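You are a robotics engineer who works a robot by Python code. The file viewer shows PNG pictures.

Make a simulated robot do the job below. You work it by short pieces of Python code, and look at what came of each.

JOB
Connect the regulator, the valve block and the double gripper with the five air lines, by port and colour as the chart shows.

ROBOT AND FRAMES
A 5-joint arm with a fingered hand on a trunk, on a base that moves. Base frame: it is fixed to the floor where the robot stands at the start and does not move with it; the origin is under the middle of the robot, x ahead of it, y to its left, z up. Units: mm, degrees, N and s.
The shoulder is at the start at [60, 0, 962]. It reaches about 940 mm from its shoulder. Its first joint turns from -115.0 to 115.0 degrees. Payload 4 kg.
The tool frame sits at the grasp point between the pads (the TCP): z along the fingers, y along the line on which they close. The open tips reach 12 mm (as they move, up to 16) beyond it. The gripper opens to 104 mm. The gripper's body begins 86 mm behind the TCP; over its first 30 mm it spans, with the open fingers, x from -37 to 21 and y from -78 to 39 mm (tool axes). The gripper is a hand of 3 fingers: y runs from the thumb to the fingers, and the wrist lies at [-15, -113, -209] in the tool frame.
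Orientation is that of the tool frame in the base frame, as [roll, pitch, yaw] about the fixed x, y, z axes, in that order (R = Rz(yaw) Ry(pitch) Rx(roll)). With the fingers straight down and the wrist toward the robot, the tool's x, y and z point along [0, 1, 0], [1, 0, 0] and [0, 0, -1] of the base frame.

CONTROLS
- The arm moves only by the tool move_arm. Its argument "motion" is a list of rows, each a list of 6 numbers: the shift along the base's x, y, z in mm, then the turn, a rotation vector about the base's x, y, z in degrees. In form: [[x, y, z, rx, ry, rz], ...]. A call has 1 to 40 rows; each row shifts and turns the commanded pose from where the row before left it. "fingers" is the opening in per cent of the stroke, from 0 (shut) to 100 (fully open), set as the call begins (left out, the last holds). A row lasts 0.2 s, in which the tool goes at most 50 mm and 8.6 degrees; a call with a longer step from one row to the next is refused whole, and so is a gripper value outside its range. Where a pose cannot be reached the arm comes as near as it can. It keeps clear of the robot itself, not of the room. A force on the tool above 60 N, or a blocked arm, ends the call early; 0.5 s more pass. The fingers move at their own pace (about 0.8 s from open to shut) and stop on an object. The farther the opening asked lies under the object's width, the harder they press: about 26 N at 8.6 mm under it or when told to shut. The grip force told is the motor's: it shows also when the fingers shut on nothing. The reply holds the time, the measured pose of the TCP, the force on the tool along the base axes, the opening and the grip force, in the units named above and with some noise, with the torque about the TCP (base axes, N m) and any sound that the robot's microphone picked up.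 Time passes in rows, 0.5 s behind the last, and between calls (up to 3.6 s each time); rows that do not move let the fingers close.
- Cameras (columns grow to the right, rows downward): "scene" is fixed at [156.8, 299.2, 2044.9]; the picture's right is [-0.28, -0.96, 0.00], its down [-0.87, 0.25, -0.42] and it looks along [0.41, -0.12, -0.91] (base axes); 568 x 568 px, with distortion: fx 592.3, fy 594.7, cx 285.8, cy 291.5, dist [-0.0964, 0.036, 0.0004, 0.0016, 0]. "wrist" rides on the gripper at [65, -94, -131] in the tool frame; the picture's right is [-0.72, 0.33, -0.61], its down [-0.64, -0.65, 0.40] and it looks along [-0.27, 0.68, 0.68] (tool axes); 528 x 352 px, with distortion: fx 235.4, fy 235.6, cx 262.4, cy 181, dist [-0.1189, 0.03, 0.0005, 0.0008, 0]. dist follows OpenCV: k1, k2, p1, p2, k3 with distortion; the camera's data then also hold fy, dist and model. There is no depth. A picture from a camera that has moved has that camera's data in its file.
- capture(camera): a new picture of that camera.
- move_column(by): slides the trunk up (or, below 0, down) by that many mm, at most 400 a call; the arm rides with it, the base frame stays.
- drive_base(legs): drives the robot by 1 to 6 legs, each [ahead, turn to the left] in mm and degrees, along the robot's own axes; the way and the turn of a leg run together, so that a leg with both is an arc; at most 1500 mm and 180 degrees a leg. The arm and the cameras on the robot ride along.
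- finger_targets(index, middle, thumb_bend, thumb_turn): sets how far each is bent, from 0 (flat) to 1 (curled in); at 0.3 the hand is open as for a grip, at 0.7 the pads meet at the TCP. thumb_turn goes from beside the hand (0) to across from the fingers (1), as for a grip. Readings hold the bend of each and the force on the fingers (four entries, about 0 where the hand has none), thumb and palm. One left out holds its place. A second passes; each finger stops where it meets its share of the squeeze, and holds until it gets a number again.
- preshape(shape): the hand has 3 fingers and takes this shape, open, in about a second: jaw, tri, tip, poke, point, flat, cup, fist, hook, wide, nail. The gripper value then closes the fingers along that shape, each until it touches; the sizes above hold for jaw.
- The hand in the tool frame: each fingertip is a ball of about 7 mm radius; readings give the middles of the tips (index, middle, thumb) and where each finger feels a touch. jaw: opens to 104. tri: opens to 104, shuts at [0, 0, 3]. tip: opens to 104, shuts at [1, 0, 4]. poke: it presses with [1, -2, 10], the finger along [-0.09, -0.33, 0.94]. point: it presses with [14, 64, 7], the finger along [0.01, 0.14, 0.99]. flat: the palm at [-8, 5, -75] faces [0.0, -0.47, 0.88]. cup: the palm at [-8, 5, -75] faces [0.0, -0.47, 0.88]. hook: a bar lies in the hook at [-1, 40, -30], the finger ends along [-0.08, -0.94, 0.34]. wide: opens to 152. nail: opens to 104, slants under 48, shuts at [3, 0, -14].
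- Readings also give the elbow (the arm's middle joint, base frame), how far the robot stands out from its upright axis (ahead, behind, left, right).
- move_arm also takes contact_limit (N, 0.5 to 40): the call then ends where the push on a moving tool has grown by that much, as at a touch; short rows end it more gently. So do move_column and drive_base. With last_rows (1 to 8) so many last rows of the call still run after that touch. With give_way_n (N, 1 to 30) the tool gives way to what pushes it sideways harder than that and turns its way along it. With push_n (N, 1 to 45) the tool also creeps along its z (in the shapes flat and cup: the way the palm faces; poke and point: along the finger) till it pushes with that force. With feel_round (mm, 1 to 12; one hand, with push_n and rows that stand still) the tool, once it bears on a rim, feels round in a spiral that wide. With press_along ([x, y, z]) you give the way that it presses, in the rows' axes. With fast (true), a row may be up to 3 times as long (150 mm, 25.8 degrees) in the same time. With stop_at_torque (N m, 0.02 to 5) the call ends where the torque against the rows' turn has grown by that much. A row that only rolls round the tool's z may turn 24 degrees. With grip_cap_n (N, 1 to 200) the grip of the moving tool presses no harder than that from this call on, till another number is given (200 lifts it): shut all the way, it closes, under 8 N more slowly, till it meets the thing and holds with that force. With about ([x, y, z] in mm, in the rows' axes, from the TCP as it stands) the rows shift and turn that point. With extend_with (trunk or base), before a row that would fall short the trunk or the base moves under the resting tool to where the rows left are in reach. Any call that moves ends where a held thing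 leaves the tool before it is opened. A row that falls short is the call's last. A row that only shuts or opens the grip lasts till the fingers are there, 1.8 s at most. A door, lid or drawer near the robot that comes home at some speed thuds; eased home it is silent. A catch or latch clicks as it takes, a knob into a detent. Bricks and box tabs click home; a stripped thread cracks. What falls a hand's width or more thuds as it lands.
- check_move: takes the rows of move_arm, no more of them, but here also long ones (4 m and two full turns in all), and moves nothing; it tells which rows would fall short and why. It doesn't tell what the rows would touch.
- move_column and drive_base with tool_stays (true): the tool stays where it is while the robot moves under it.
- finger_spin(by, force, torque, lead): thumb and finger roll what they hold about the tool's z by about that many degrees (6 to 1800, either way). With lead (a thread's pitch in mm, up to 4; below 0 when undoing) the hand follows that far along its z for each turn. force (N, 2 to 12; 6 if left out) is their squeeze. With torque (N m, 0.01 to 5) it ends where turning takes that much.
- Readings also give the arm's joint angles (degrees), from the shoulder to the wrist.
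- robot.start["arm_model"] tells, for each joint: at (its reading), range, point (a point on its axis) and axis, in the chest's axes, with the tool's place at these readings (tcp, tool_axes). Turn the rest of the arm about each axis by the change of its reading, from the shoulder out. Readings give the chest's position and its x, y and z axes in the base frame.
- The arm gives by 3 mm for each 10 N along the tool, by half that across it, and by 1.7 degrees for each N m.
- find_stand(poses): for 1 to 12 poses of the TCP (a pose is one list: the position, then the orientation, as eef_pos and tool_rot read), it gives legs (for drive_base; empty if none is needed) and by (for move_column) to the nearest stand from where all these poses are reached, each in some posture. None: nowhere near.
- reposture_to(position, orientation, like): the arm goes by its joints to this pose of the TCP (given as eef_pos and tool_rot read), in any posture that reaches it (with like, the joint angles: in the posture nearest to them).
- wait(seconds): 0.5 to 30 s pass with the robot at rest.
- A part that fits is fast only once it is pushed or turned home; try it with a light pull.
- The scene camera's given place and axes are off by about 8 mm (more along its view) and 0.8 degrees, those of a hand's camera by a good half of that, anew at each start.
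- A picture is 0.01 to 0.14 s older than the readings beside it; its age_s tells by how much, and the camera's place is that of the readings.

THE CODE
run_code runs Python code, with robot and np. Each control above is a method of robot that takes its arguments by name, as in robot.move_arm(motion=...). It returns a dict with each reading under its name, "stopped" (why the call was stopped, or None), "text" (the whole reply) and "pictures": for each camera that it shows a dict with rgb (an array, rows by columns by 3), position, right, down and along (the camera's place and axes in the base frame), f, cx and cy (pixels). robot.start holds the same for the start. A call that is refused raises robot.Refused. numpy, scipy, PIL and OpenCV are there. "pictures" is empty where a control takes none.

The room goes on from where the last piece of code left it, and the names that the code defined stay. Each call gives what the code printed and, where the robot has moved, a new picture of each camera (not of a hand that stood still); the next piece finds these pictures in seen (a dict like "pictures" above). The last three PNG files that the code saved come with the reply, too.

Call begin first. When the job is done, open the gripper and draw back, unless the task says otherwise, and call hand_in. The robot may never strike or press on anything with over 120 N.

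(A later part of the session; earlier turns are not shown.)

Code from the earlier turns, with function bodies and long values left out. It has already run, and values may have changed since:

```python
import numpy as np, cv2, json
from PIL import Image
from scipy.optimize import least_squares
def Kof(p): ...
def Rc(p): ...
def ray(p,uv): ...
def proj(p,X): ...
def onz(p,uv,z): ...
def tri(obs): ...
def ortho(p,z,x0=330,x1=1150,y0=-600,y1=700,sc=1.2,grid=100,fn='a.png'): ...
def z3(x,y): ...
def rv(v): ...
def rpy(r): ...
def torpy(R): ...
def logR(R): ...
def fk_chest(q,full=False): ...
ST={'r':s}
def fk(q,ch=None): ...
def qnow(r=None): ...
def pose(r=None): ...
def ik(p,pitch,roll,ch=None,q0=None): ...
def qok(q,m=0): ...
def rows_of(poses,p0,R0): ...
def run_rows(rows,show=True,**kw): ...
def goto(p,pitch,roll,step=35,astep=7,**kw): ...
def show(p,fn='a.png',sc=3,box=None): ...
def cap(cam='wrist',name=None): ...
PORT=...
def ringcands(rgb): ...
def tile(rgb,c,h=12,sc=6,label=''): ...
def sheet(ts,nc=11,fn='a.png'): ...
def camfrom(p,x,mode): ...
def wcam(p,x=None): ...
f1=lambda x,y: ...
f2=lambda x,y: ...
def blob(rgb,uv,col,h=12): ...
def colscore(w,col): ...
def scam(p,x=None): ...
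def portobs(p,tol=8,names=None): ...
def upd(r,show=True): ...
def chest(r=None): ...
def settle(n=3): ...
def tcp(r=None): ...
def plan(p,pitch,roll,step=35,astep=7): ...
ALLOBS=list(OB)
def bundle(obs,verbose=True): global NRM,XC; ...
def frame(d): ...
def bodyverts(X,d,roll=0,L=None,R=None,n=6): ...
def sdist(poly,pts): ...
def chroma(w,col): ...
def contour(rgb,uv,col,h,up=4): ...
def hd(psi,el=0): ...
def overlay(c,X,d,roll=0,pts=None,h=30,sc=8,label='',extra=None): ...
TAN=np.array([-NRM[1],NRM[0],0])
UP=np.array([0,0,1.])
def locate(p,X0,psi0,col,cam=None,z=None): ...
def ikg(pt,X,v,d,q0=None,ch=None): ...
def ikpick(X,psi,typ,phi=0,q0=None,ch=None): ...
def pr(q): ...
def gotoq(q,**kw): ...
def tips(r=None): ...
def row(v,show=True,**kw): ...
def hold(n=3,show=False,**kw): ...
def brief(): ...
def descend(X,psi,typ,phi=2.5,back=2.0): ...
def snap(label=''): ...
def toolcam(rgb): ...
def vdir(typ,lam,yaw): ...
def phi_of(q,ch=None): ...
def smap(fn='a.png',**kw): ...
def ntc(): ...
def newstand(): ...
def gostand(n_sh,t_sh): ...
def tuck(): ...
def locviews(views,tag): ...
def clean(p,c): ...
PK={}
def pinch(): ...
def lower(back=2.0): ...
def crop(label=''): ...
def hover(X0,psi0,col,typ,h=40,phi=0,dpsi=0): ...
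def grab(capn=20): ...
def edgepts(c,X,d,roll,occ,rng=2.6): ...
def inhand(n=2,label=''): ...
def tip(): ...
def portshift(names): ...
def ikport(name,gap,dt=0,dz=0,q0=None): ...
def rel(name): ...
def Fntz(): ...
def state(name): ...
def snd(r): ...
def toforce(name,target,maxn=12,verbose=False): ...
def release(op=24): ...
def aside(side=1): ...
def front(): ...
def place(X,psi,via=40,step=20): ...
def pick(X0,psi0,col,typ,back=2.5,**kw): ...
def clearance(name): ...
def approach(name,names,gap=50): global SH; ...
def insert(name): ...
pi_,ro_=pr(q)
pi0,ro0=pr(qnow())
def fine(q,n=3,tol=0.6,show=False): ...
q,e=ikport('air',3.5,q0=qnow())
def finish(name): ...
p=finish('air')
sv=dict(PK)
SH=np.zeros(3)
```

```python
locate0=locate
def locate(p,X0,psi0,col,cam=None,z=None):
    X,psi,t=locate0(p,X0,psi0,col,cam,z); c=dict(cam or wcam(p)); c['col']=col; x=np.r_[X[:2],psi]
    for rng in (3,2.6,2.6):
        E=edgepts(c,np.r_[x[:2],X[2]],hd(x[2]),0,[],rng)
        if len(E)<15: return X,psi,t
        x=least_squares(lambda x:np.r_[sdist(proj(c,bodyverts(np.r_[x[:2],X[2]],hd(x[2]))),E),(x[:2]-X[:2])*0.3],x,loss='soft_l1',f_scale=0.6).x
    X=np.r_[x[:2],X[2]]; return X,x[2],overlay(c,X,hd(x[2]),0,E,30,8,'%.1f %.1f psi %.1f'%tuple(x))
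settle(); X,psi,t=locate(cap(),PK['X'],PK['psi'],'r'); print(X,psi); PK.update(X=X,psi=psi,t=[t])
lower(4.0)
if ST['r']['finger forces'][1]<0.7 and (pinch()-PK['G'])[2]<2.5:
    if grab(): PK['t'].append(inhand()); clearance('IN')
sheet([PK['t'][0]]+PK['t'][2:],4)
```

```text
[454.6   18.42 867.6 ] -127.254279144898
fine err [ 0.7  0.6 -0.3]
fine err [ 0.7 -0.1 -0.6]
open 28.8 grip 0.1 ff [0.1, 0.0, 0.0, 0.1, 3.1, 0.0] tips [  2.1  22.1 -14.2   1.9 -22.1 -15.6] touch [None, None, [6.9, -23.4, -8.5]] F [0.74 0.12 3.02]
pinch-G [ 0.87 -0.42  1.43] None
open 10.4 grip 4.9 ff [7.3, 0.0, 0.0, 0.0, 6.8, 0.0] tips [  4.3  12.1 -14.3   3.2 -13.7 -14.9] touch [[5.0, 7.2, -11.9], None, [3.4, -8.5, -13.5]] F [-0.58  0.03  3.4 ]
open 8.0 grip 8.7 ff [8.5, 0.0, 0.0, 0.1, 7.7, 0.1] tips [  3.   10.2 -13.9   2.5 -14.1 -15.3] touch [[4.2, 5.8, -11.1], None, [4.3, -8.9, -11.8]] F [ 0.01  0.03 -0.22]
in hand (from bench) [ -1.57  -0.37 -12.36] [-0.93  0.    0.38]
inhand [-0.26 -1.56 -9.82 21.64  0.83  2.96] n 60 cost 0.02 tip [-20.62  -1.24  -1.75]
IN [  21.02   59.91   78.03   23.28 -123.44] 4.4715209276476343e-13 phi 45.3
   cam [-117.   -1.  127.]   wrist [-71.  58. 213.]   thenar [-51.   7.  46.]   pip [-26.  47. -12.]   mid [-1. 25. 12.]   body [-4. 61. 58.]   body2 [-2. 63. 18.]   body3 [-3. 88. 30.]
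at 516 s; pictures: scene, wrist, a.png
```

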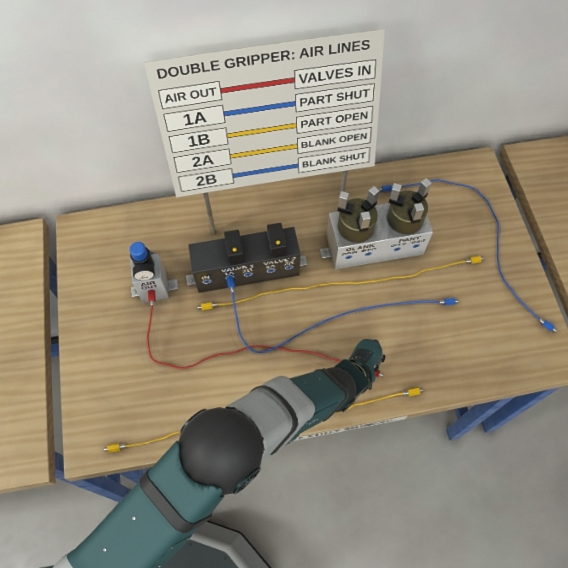

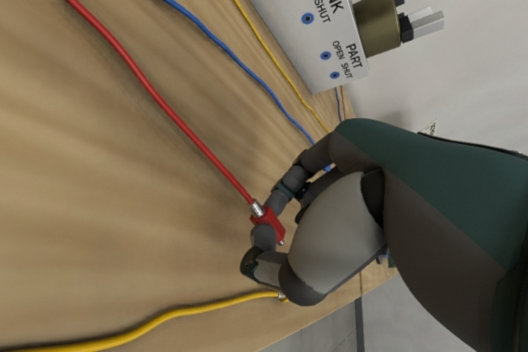

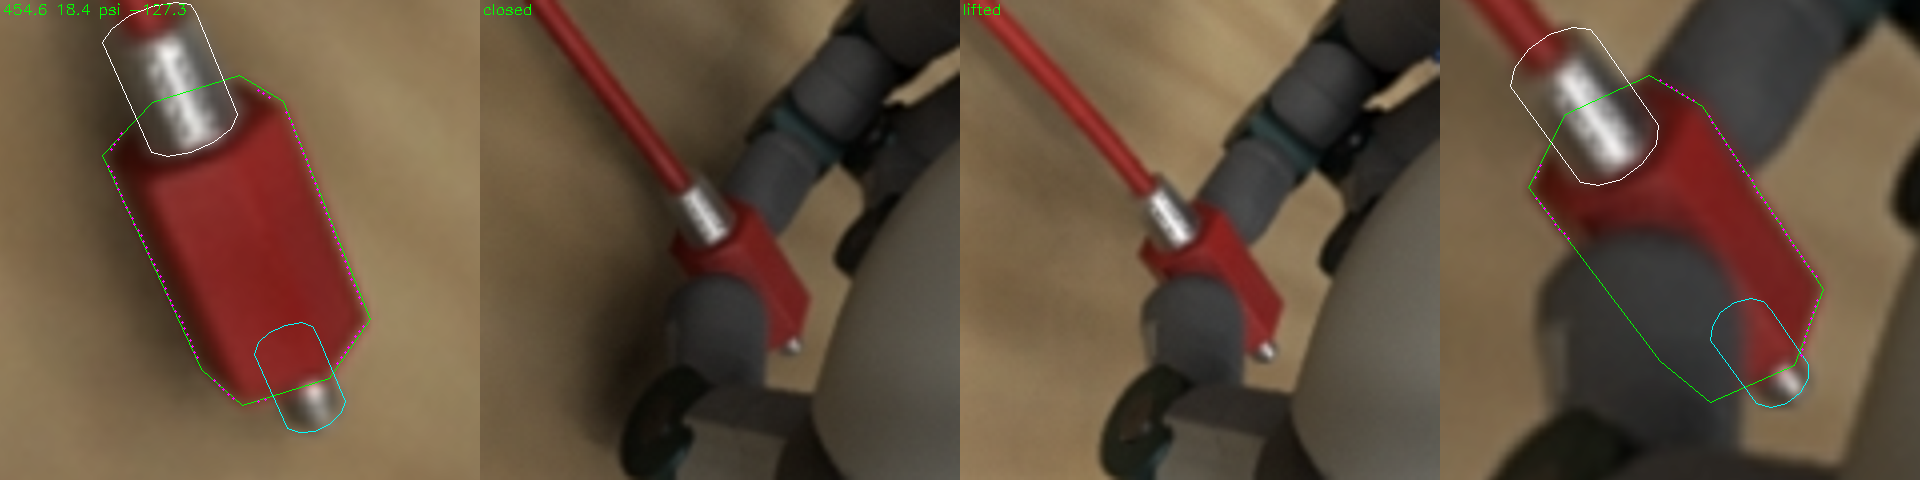

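```python
def carry(X,psi,el=0,step=15,**kw):
    q,e=ikg(PK['Xt'],np.array(X,float),PK['vt'],hd(psi,el),qnow()); assert e<0.5,(q,e); r=gotoq(q,step=step,show=False,**kw); print(np.round(q),'phi %.0f'%phi_of(q),'open',r['opening'],r['stopped']); return q
carry([450,90,930],-105); carry([470,170,960],-70); carry([520,240,990],-35)
p1=cap('scene'); carry([600,290,980],-10); p=cap('scene')
Image.fromarray(np.hstack([p1['rgb'][230:470,60:360],p['rgb'][230:470,60:360]])).resize((1500,600),Image.BICUBIC).save('a.png')
```

```text
[ 54.  51.  93.  11. -54.] phi 20 open 7.5 None
[ 47.  42. 103.  16. -84.] phi 33 open 7.8 None
[  37.   35.  111.   16. -110.] phi 41 open 7.3 None
[  28.   38.  108.   14. -127.] phi 46 open 7.6 None
at 524 s; pictures: scene, wrist, a.png
```

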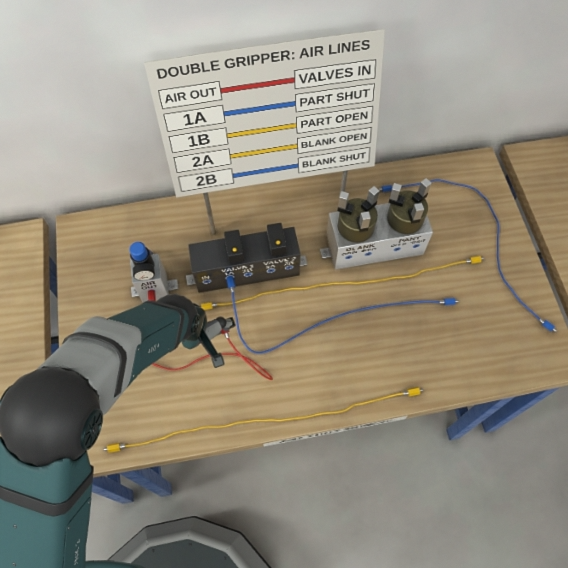

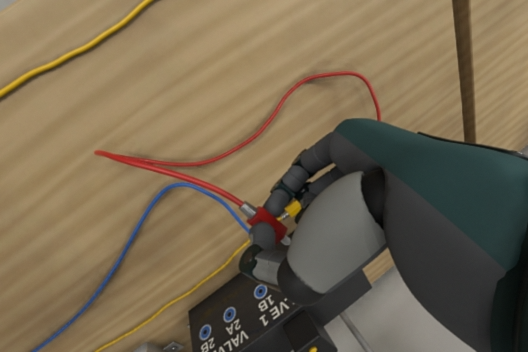

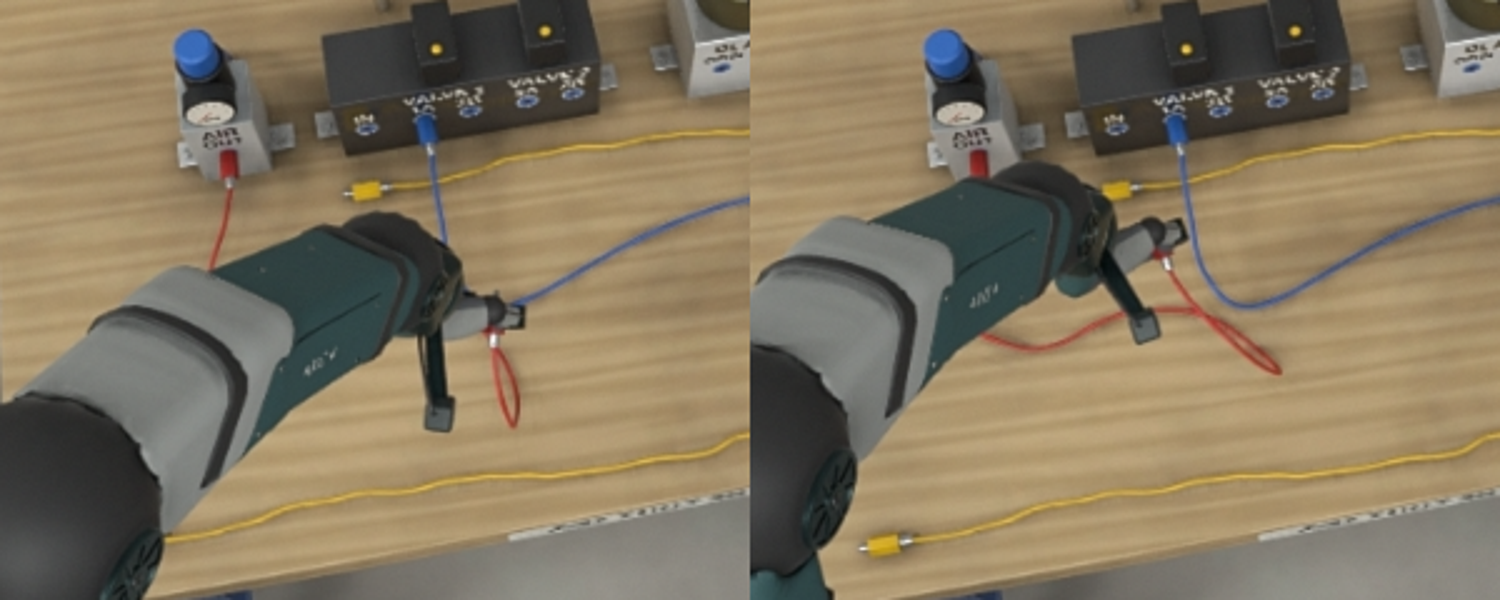

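```python
HAND=np.array([(235,198),(262,185),(290,155),(335,115),(528,150),(528,352),(395,352),(380,262),(322,310),(285,300),(238,280)],np.float32)
def clean(p,c): return cv2.pointPolygonTest(HAND,(float(c[0]),float(c[1])),True)<-7 and 8<c[1]<343 and c[0]>8
approach('IN',['1B','2A','2B'],gap=60); sheet(PK['t'],2)
```

```text
open 7.1 grip 9.1 ff [6.8, 0.1, 0.1, 0.0, 6.8, 0.0] tips [  2.7   8.8 -14.3   4.8 -13.6 -14.8] touch [[2.6, 5.9, -10.0], None, [3.0, -9.1, -9.8]] F [ 0.16 -0.42 -0.13]
inhand [-0.48 -1.31 -8.78  6.25  4.75 62.34] n 59 cost 0.06 tip [-22.18   0.51  -6.4 ]
no ports seen
fine err [0.3 0.  1. ]
fine err [-0.4 -0.1 -0.5]
rel [-4.33 -0.23 -0.59 -0.   -0.06] F [-0.05  0.24  0.01] open 7.4 grip 9.2 ff [8.9, 0.0, 0.1, 0.1, 8.7, 0.1] None []
at 536 s; pictures: scene, wrist, a.png
```

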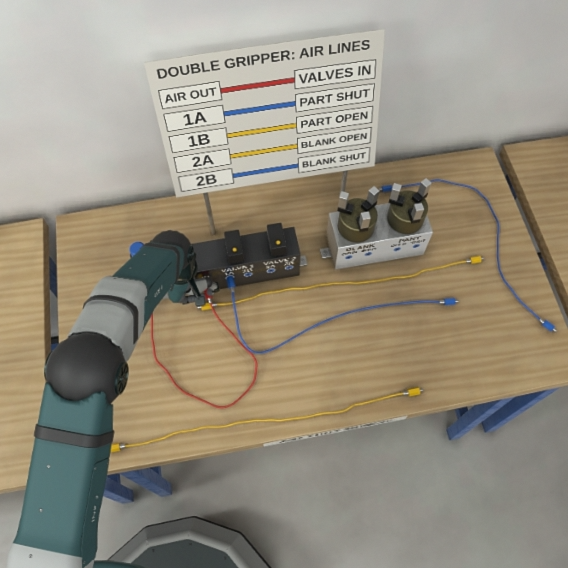

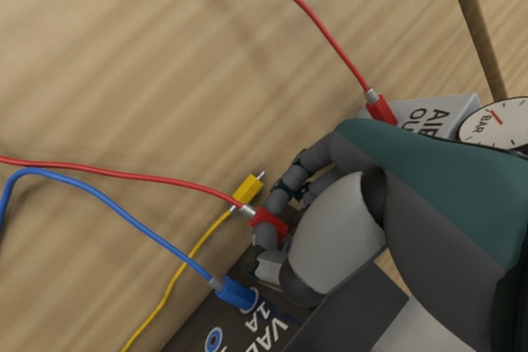

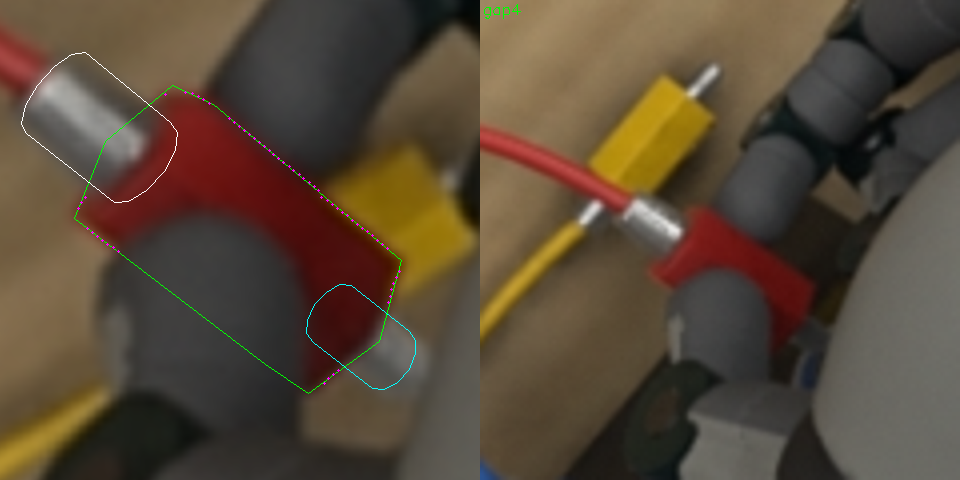

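```python
run_rows([list(-NRM*8)+[0,0,0]]*6,show=False); brief()
PK['vt']=vdir('B',3,1)
carry([640,285,940],-10,step=10); carry([585,230,940],-25,step=10); carry([545,175,925],-45,step=10); q=carry([515,125,905],-62,step=10)
r=run_rows([[0,0,-2,0,0,0]]*11,show=False,contact_limit=2.5); print(pinch()); brief(); t=crop()
hold(4,fingers=40); brief()
p,R=tcp(); goto(p-R[:,2]*25+UP*10,*pr(qnow()),step=8,show=False); goto(tcp()[0]+[0,0,80],*pr(qnow()),show=False)
aside(1); p=smap()
```

```text
open 7.7 grip 8.7 ff [8.9, 0.0, 0.0, 0.1, 8.8, 0.0] tips [  3.9  10.2 -14.2   3.1 -13.1 -15.8] touch [[1.6, 5.0, -10.0], None, [1.8, -8.5, -9.7]] F [-0.4  0.2  0.4]
[  26.   54.   81.   41. -112.] phi 38 open 7.7 None
[  34.   53.   83.   41. -105.] phi 38 open 7.6 None
[ 41.  58.  77.  43. -91.] phi 37 open 7.6 None
[ 46.  64.  67.  46. -80.] phi 36 open 7.1 None
[517.33 129.76 887.1 ]
open 7.1 grip 9.2 ff [7.5, 0.0, 0.0, 0.0, 7.1, 0.0] tips [  3.9  10.2 -14.2   3.  -13.3 -14.4] touch [[2.0, 4.9, -9.2], None, [3.7, -8.4, -11.1]] F [ 0.8 -0.8 -0.7]
open 41.8 grip 0.1 ff [4.1, 0.0, 0.0, 0.1, 0.0, 0.0] tips [  1.2  28.4 -14.1   1.2 -28.2 -14.8] touch [[1.6, 48.9, -13.6], None, None] F [-1.03 -0.09  2.37]
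at 561 s; pictures: scene, wrist, a.png
```

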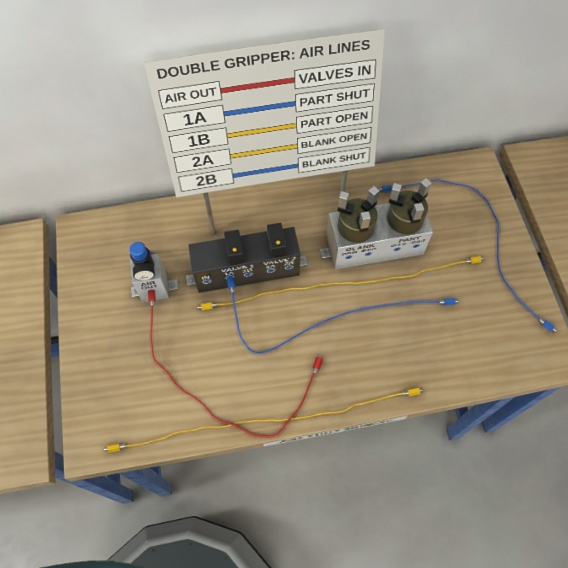

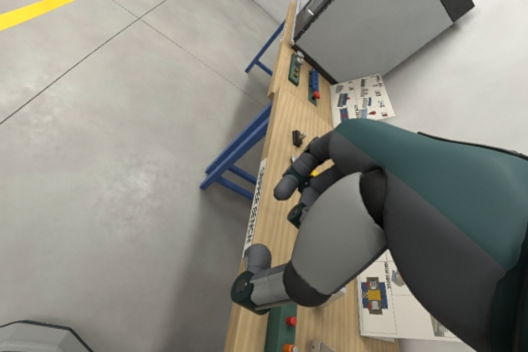

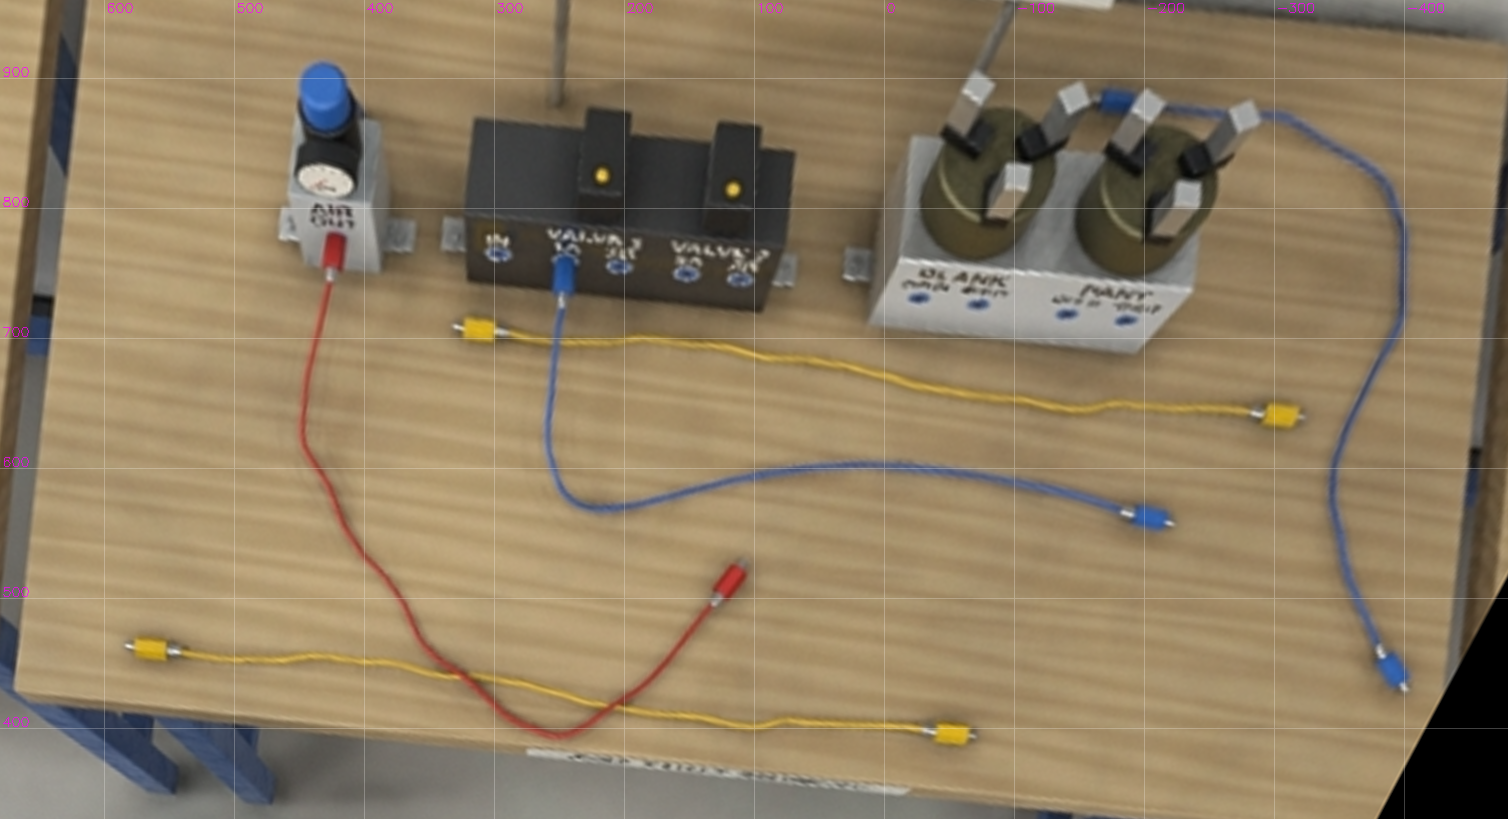

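```python
front(); hold(3,fingers=27)
gostand(90,-25)
locviews([([600,-120,985],140,10),([620,40,975],138,10),([630,150,985],140,0)],'i')
bundle(ALLOBS)
hover((513,120),-38,'r','B',phi=0); sheet(PK['t'],1,'b.png')
```

```text
t 579.4 p [ 456.38  -84.23 1170.01] F [0.3, 0.0, 0.9] open 29.1 0.1 q [  0.   -5.8 133.3  15.4  -0.1] stop: None
t 580.9 p [ 504.33  -92.47 1170.26] F [0.1, 0.3, 0.7] open 29.1 0.1 q [  0.   -5.8 133.3  15.4  -0.1] stop: None
n,t,heading (np.float64(29.643114208008825), np.float64(-25.7623853119637), np.float64(-9.386966765820805))
i0 [('2B', [1.5, -1.2]), ('g1', [1.4, -0.7]), ('g2', [1.5, -0.6]), ('g3', [1.3, -0.5]), ('g4', [1.7, -0.3])]
i1 [('IN', [0.9, -0.9]), ('1A', [-7.3, 1.4]), ('1B', [1.1, -0.8]), ('2A', [1.1, -0.8]), ('2B', [1.1, -0.7]), ('g1', [-1.7, -1.9]), ('g4', [1.5, -0.1])]
i2 [('IN', [1.3, -1.1]), ('1A', [-5.2, 0.4]), ('1B', [1.4, -0.8]), ('2A', [1.4, -0.8]), ('2B', [1.5, -0.7]), ('g1', [1.6, -0.4]), ('g2', [1.8, -0.2])]
rms 0.1092463098982633 XC [ 1.13  0.36  4.79 -0.29 -0.64  0.56] [0.45 0.43 0.78 0.07 0.06 0.05] ang -6.1767779521611015 
t [494.75 374.84 324.93 284.73 234.76 194.77  61.79  17.61 -48.42 -92.25] 
n,z [705.95 705.95 706.05 909.76 909.84 910.  ] [0.88 0.81 0.83 0.94 0.88 0.91] 
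OFF {0: array([0., 0., 0., 0.]), 1: array([ 1.1 , -0.2 , -0.41,  0.06]), 2: array([ 0.54,  1.03,  0.14, -0.05]), 3: array([ 0.84,  0.68, -0.22, -0.07]), 4: array([-0.24,  0.  , -1.77,  0.06])}
plug [510.02 119.23 867.6 ] psi -36.0 lam 29.2 [-30.41  52.06 130.01 -47.85 -42.85] 2.635103990242213e-13
at 596 s; pictures: scene, wrist, a.png, b.png
```

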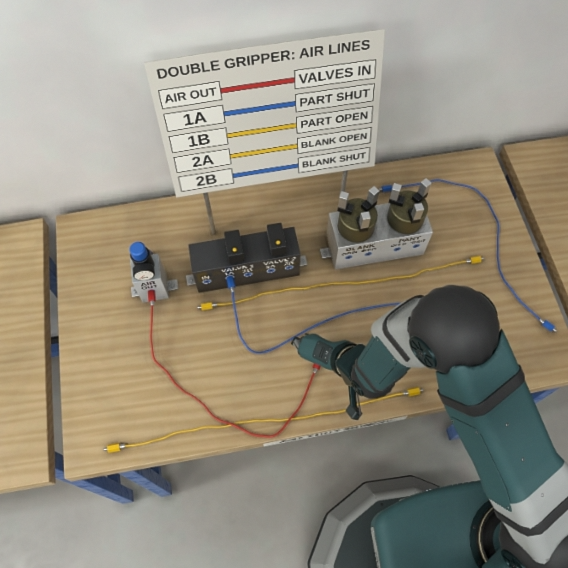

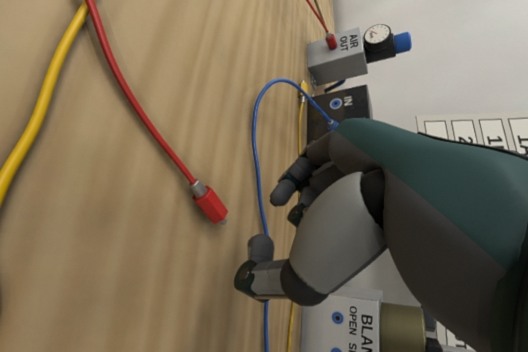

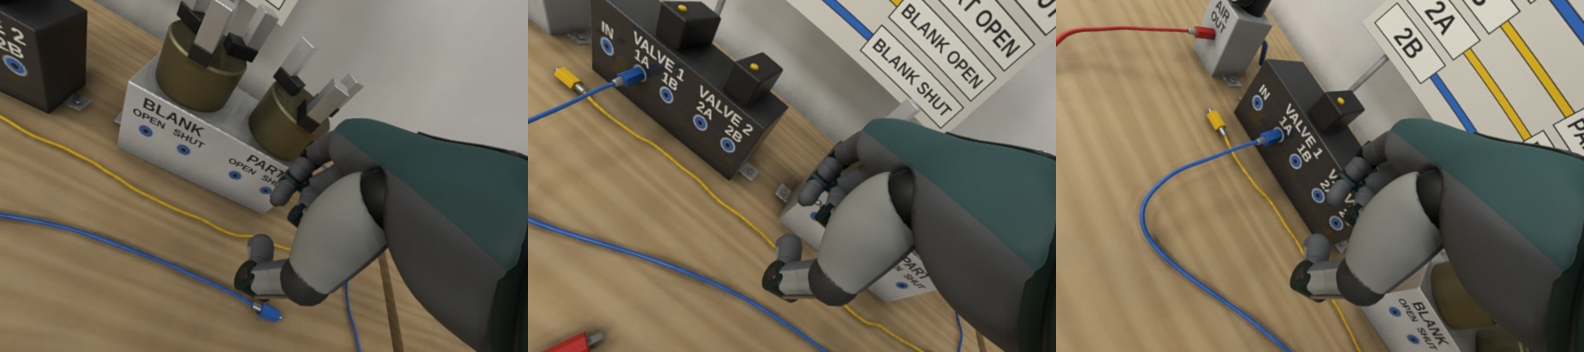

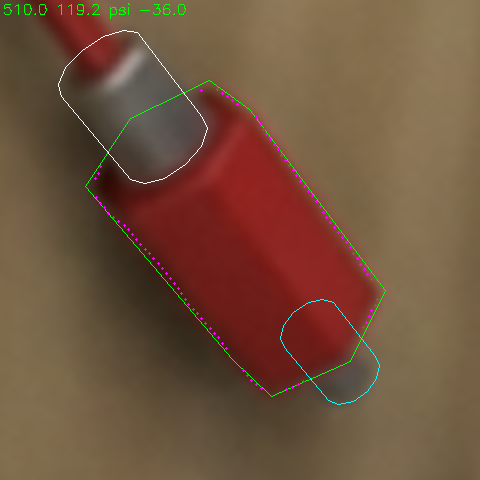

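```python
def grab(capn=20,push=3):
    r=hold(8,push_n=push,press_along=[0,0,-1],fingers=0,grip_cap_n=5); brief()
    r=hold(3,push_n=push,press_along=[0,0,-1]); 
    p,R=tcp(); PK['Xt']=R.T@(PK['X']-p); PK['vt']=R.T@hd(PK['psi']); PK['t'].append(crop('closed'))
    if not(7<r['opening']<17 and r['gripper_force']>3.5): brief(); print('BAD GRIP'); return False
    r=run_rows([[0,0,8,0,0,0]]*3,show=False)
    if r['stopped']: return False
    hold(2); brief()
    for g in (10,capn):
        r=hold(5,fingers=0,grip_cap_n=g); brief()
    print('in hand (from bench)',PK['Xt'],PK['vt']); PK['t'].append(crop('lifted')); return r['opening']>5
lower(3.5)
hold(5,push_n=6,press_along=[0,0,-1]); brief(); print(pinch()-PK['G'])
if ST['r']['finger forces'][1]<0.7 and (pinch()-PK['G'])[2]<2.5:
    if grab(push=6): PK['t'].append(inhand()); SH=np.zeros(3); clearance('IN')
sheet(PK['t'][1:],4)
```

```text
fine err [-0.4  0.6 -0.2]
fine err [0.  0.2 0.1]
open 28.2 grip 0.0 ff [3.6, 0.0, 0.0, 0.0, 0.0, 0.0] tips [  3.1  20.8 -14.1   1.9 -22.2 -15.2] touch [[5.8, 17.4, -6.9], None, None] F [ 0.28 -0.16  1.95]
pinch-G [1.   0.56 0.46] None
open 28.2 grip 0.0 ff [6.4, 0.0, 0.0, 0.0, 0.0, 0.1] tips [  3.1  20.8 -14.1   1.9 -22.2 -15.2] touch [[6.3, 17.2, -6.8], None, None] F [ 0.99 -1.84  5.6 ]
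[-0.66  0.75 -1.1 ]
open 12.3 grip 5.2 ff [8.3, 0.1, 0.0, 0.0, 5.3, 0.0] tips [  2.9  12.3 -13.7   3.1 -14.9 -16.3] touch [[5.0, 7.5, -11.7], None, [4.5, -8.4, -13.1]] F [ 0.72 -0.54  6.34]
open 12.1 grip 2.3 ff [2.5, 0.1, 0.1, 0.0, 2.3, 0.0] tips [  2.8  10.1 -14.1   1.8 -16.2 -15.1] touch [[3.7, 6.7, -12.2], None, [2.2, -9.8, -12.8]] F [ 0.14 -0.21 -0.22]
open 10.0 grip 4.0 ff [4.7, 0.0, 0.0, 0.0, 4.2, 0.0] tips [  2.8  10.1 -14.1   2.7 -14.7 -14.9] touch [[3.4, 6.5, -11.4], None, [3.5, -9.6, -11.6]] F [ 0.18  0.11 -0.22]
open 9.2 grip 9.3 ff [9.1, 0.1, 0.1, 0.0, 8.7, 0.1] tips [  3.5  11.2 -13.5   1.3 -13.9 -15.5] touch [[3.6, 6.1, -10.5], None, [2.8, -8.9, -11.6]] F [-0.05 -0.11 -0.45]
in hand (from bench) [ -1.43  -1.44 -13.15] [-0.88 -0.    0.48]
inhand [ -0.69  -1.46 -10.09  27.12   2.49  63.18] n 60 cost 0.06 tip [-20.17  -0.51  -0.12]
IN [-38.53  71.14  54.33  25.97 -66.12] 3.75031805971405e-13 phi 22.0
   cam [-127.  -52.  105.]   wrist [-93. -31. 211.]   thenar [-56. -12.  41.]   pip [-27.  48.   5.]   mid [-4. 18. 21.]   body [-12.  33.  77.]   body2 [-7. 50. 41.]   body3 [-10.  69.  63.]
at 615 s; pictures: scene, wrist, a.png
```

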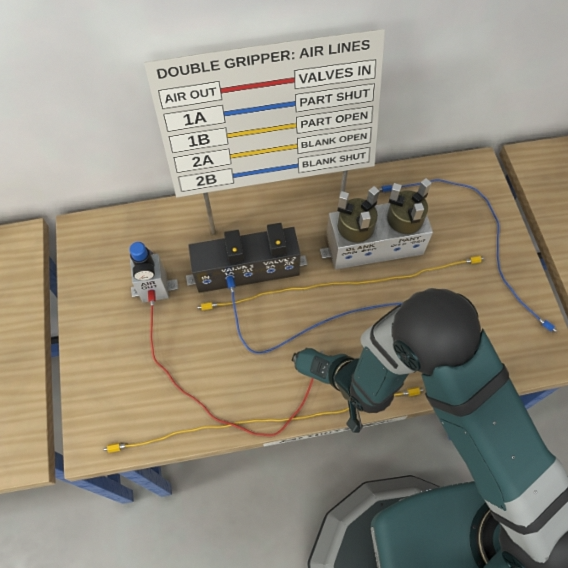

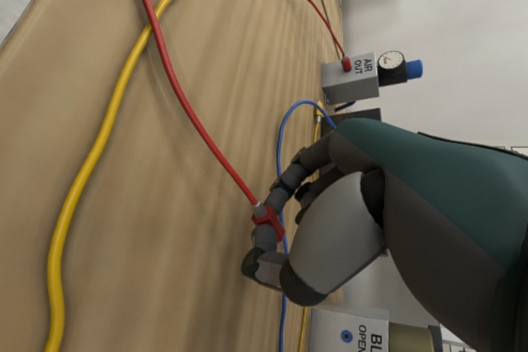

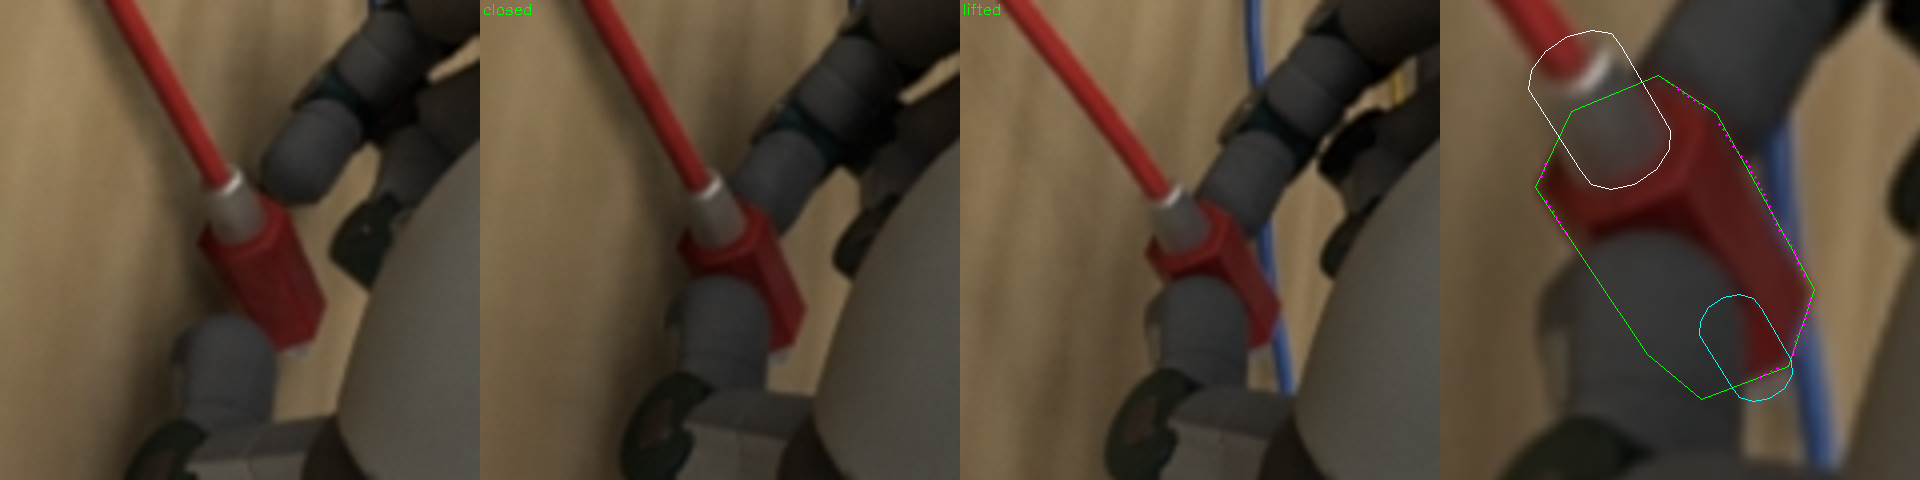

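```python
def approach(name,names,gap=50):
    global SH
    SH=np.zeros(3); q,e=ikport(name,gap,q0=qnow()); assert e<0.5; gotoq(q,step=12,show=False); settle(); brief()
    t=inhand(); PK['t']=[t]; lam=np.degrees(np.arcsin(PK['vt'][2]))
    sh=portshift(names); SH=sh if sh is not None else np.zeros(3)
    if lam<(20 if PK['typ']=='B' else 14): print('LEAN TOO SMALL',lam); return False
    q,e=ikport(name,15,q0=qnow()); gotoq(q,step=8,show=False); fine(q,3,0.7)
    q,e=ikport(name,4,q0=qnow()); gotoq(q,step=4,show=False); fine(q,3,0.7); state(name); PK['t']=[t,inhand(label='gap4'),crop('gap4')]; state(name); return True
carry([530,160,935],-32,step=10); carry([580,255,945],-18,step=10); carry([630,300,935],-8,step=10)
ok=approach('IN',['1B','2A','2B'],gap=50); sheet(PK['t'],3)
```

```text
[-34.  40. 130. -35. -39.] phi -1 open 9.1 None
[-41.  44. 108.  -9. -49.] phi 9 open 8.7 None
[-43.  53.  87.   8. -59.] phi 17 open 8.5 None
open 8.5 grip 9.0 ff [9.0, 0.1, 0.0, 0.1, 8.4, 0.1] tips [  4.   10.6 -14.    2.9 -14.2 -15.5] touch [[3.6, 5.7, -11.4], None, [3.5, -9.2, -12.1]] F [-0.05  0.2  -0.09]
inhand [ 0.01 -1.53 -9.37 25.33  1.88  7.94] n 62 cost 0.08 tip [-19.78  -0.82  -0.01]
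no ports seen
fine err [-0.3 -0.6  0.1]
fine err [-0.3  0.5  0.2]
rel [-4.4   0.52  0.31  0.24  0.25] F [-0.06  0.1  -0.05] open 8.5 grip 8.8 ff [9.0, 0.0, 0.0, 0.1, 8.2, 0.0] None []
inhand [-0.06 -1.8  -9.83 20.83  0.11  3.57] n 61 cost 0.06 tip [-20.53  -1.75  -2.04]
rel [-4.63  0.5   2.66  0.36  5.08] F [-0.06  0.1  -0.05] open 8.5 grip 8.8 ff [9.0, 0.0, 0.0, 0.1, 8.2, 0.0] None []
at 633 s; pictures: scene, wrist, a.png
```

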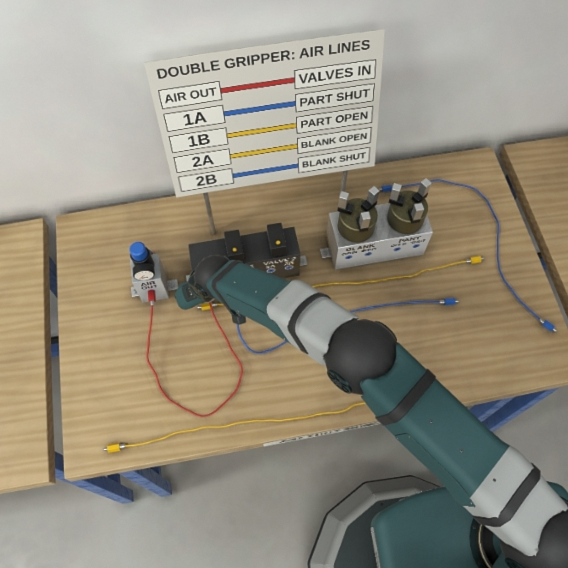

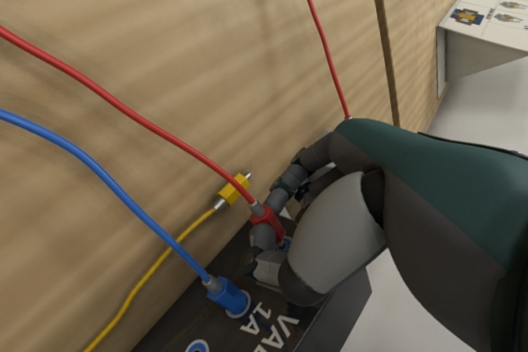

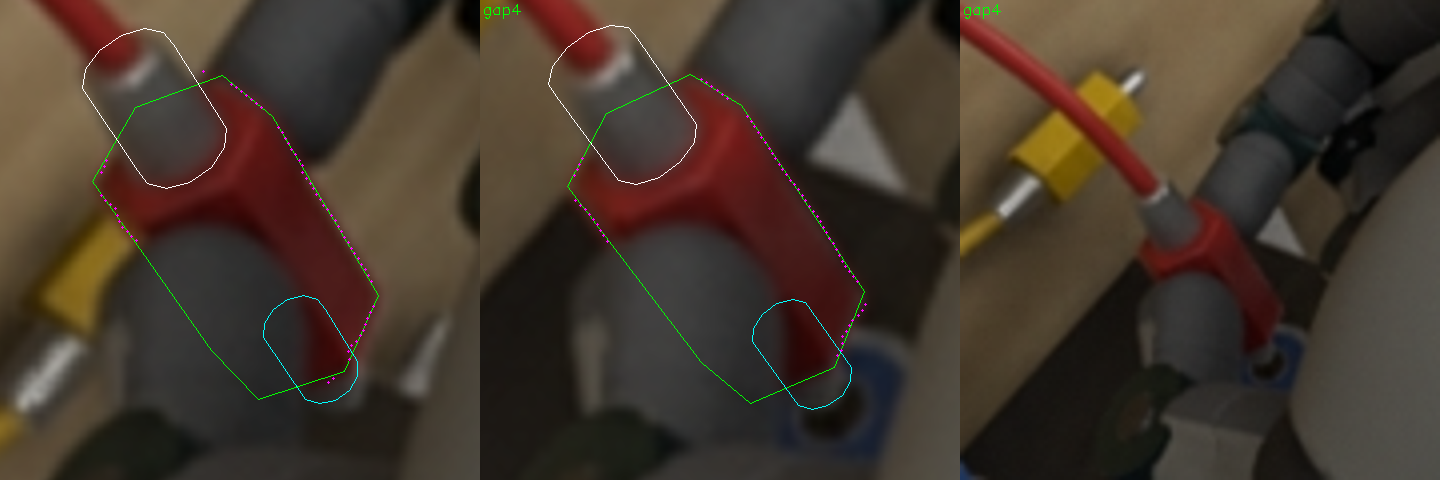

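```python
PK['Xt']=np.array([0,-1.65,-9.6]); PK['vt']=vdir('B',23.5,1.0)
q,e=ikport('IN',3.5,q0=qnow()); gotoq(q,step=3,show=False); fine(q,3,0.7); state('IN')
def portview(name):
    p=cap(); c=wcam(p); P,R=tcp(); t=overlay(c,P+R@PK['Xt'],R@PK['vt'],PK.get('roll',0),None,30,8,'',extra=[(PORT[name]+SH,3.2)]); return t
PK['t']=[portview('IN')]
ok=insert('IN'); sheet(PK['t'],2)
```

```text
fine err [ 0.  -0.3  0.5]
rel [-3.58 -0.42  0.65 -0.01  0.07] F [0.2  0.13 0.27] open 8.5 grip 9.2 ff [8.8, 0.1, 0.0, 0.0, 8.1, 0.0] None []
[-1.5 -0.5  0.5] [0.2 0.1 0. ] 10 
[ 1.3 -0.  -0.2] [-0.6 -0.3  0. ] 9 
[ 1.8  0.9 -1.7] [-2.5  2.1 -2.5] 19 
[ 3.1  0.1 -1.1] [-4.   2.5 -2.8] 20 
[ 4.2  0.9 -2.9] [-6.2  2.  -2.8] 20 
[ 5.6  1.7 -3.4] [-8.6 -0.4 -1.9] 20 
[ 6.3  0.9 -3.5] [-10.2   0.5  -3. ] 20 
[ 7.3  1.2 -3.4] [-14.    0.1  -2.2] 20 
[10.1  1.  -3.4] [-11.7  -1.3  -1.4] 20 
SNAP
[10.8  1.9 -2.8] [-12.4  -0.1  -1.7] 20 
[10.6  1.6 -3.3] [-15.   -1.5  -1.3] 20
at 655 s; pictures: scene, wrist, a.png
```

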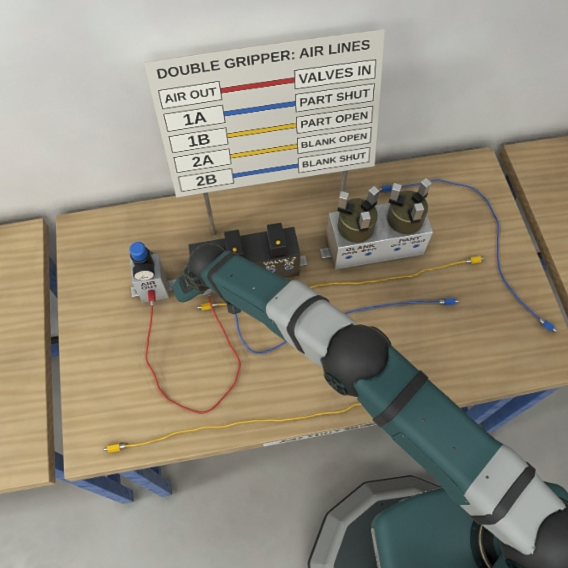

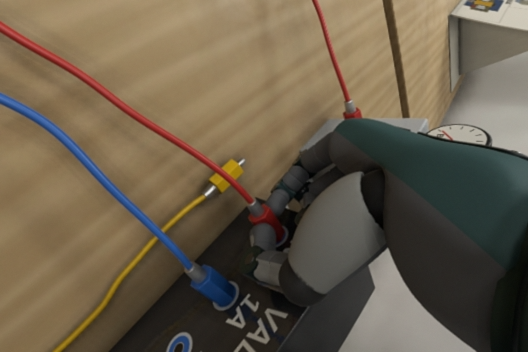

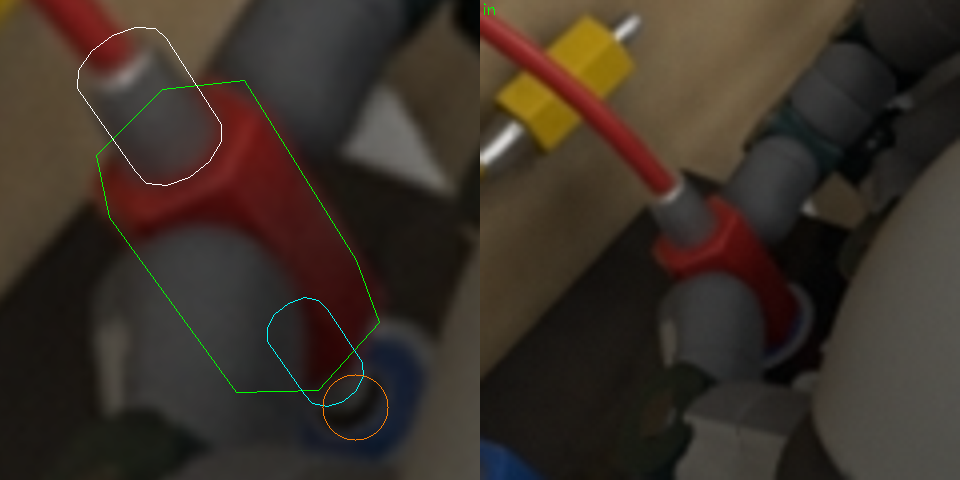

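```python
def finish(name,op=24):
    toforce(name,4.0); toforce(name,0); release(op); settle(1); return cap()
p=finish('IN',22); show(p,'b.png',2,(130,130,430,352))
aside(-1); p=smap()
```

```text
rel [ 8.26 -2.79 -4.34 -0.43  0.1 ] F [ 4.63 -1.73  0.18] open 6.9 grip 19.9 ff [20.8, 0.0, 0.0, 0.1, 22.4, 0.1] None []
rel [ 8.49 -1.76 -3.56 -0.25  0.12] F [-0.41  2.77  0.77] open 6.9 grip 20.3 ff [22.9, 0.1, 0.0, 0.0, 20.1, 0.1] None []
open 23.7 grip 0.1 ff [0.0, 0.0, 0.0, 0.0, 0.1, 0.0] tips [  2.4  19.1 -14.1   2.  -19.6 -15.2] touch None F [-0.23  0.79  0.3 ]
after [1.38 1.16 0.7 ]
Traceback (most recent call last):
  File "code64", line 5, in <module>
    aside(-1); p=smap()
    ~~~~~^^^^
  File "code48", line 9, in aside
    run_rows(rows,show=False)
    ~~~~~~~~^^^^^^^^^^^^^^^^^
  File "code5", line 23, in run_rows
    r=upd(robot.move_arm(motion=rows[i:i+40],**kw),show)
          ~~~~~~~~~~~~~~^^^^^^^^^^^^^^^^^^^^^^^^^^
Refused: row 1 steps farther than a row can; nothing moved
at 678 s; pictures: scene, wrist, b.png
```

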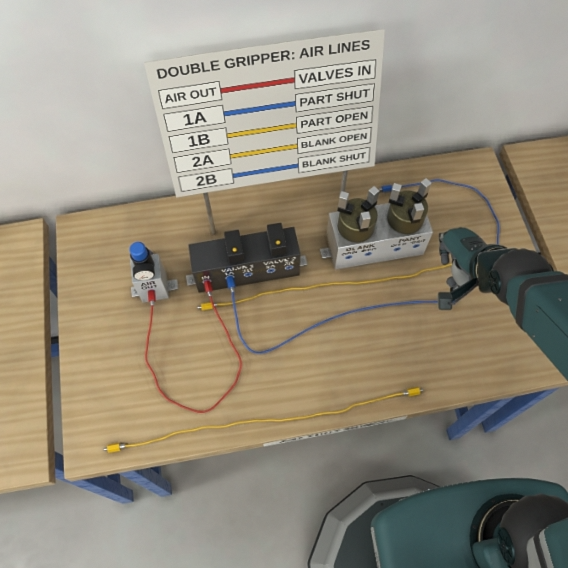

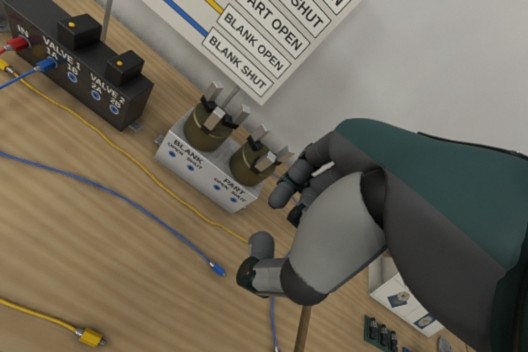

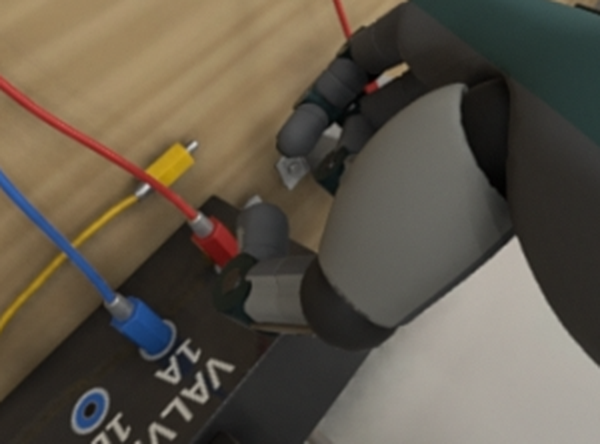

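```python
def swing(q1):
    qa=qnow(); n=int(abs(qa[0]-q1)/5)+1; rows=[];pp,RR=fk(qa)
    for t in np.linspace(0,1,n+1)[1:]:
        q=qa.copy(); q[0]=qa[0]+(q1-qa[0])*t; p,R=fk(q); rows.append(list(p-pp)+list(logR(R@RR.T)));pp,RR=p,R
    run_rows(rows,show=False)
def aside(side=1):
    if tcp()[0][2]<1080: goto(np.r_[tcp()[0][:2]-NRM[:2]*15,1100],*pr(qnow()),show=False)
    tuck(); swing(-side*75)
def front(): swing(0)
ok=pick((638,-303),-93,'y','B',back=1.0,dpsi=-5)
if ok: PK['t'][1]=inhand(); sheet(PK['t'],4)
```

```text
plug [ 639.29 -300.57  867.6 ] psi -95.9 lam 11.8 [ 16.79  58.9   95.4  -12.9  -19.22] 2.096881314805651e-13
fine err [1.1 0.9 0.6]
fine err [-0.1  0.1 -0.5]
open 28.5 grip 0.0 ff [2.5, 0.0, 0.0, 0.1, 0.1, 0.1] tips [  2.1  21.3 -13.4   1.8 -21.6 -15.2] touch [[5.6, 16.6, -7.3], None, None] F [-0.24 -0.54  2.48]
pinch-G [ 1.    0.84 -1.66] None
open 11.1 grip 5.2 ff [7.2, 0.0, 0.0, 0.1, 5.1, 0.0] tips [  3.8  11.2 -13.8   3.2 -14.7 -14.5] touch [[4.0, 9.7, -11.4], None, [3.8, -9.0, -12.8]] F [ 0.74 -0.23  3.19]
open 11.0 grip 2.7 ff [3.5, 0.0, 0.0, 0.0, 3.2, 0.0] tips [  2.8  13.2 -12.8   3.2 -14.7 -14.5] touch [[2.6, 6.8, -12.3], None, [3.1, -8.9, -13.1]] F [-0.12 -0.06 -0.09]
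open 11.0 grip 4.7 ff [3.9, 0.0, 0.0, 0.1, 3.8, 0.1] tips [  4.4  11.5 -13.9   3.2 -14.7 -14.5] touch [[2.5, 6.8, -13.0], None, [3.9, -9.2, -13.0]] F [ 0.02  0.03 -0.08]
open 9.8 grip 9.0 ff [8.4, 0.1, 0.0, 0.0, 7.4, 0.0] tips [  4.9  10.7 -14.3   2.4 -14.2 -15.7] touch [[2.4, 6.1, -13.0], None, [4.7, -8.9, -11.9]] F [0.25 0.1  0.08]
in hand (from bench) [  0.58  -1.84 -15.09] [-0.98  0.09  0.2 ]
inhand [  0.45  -1.32 -11.87  11.99   4.84   6.09] n 63 cost 0.07 tip [-20.89   0.53  -7.34]
at 702 s; pictures: scene, wrist, a.png
```

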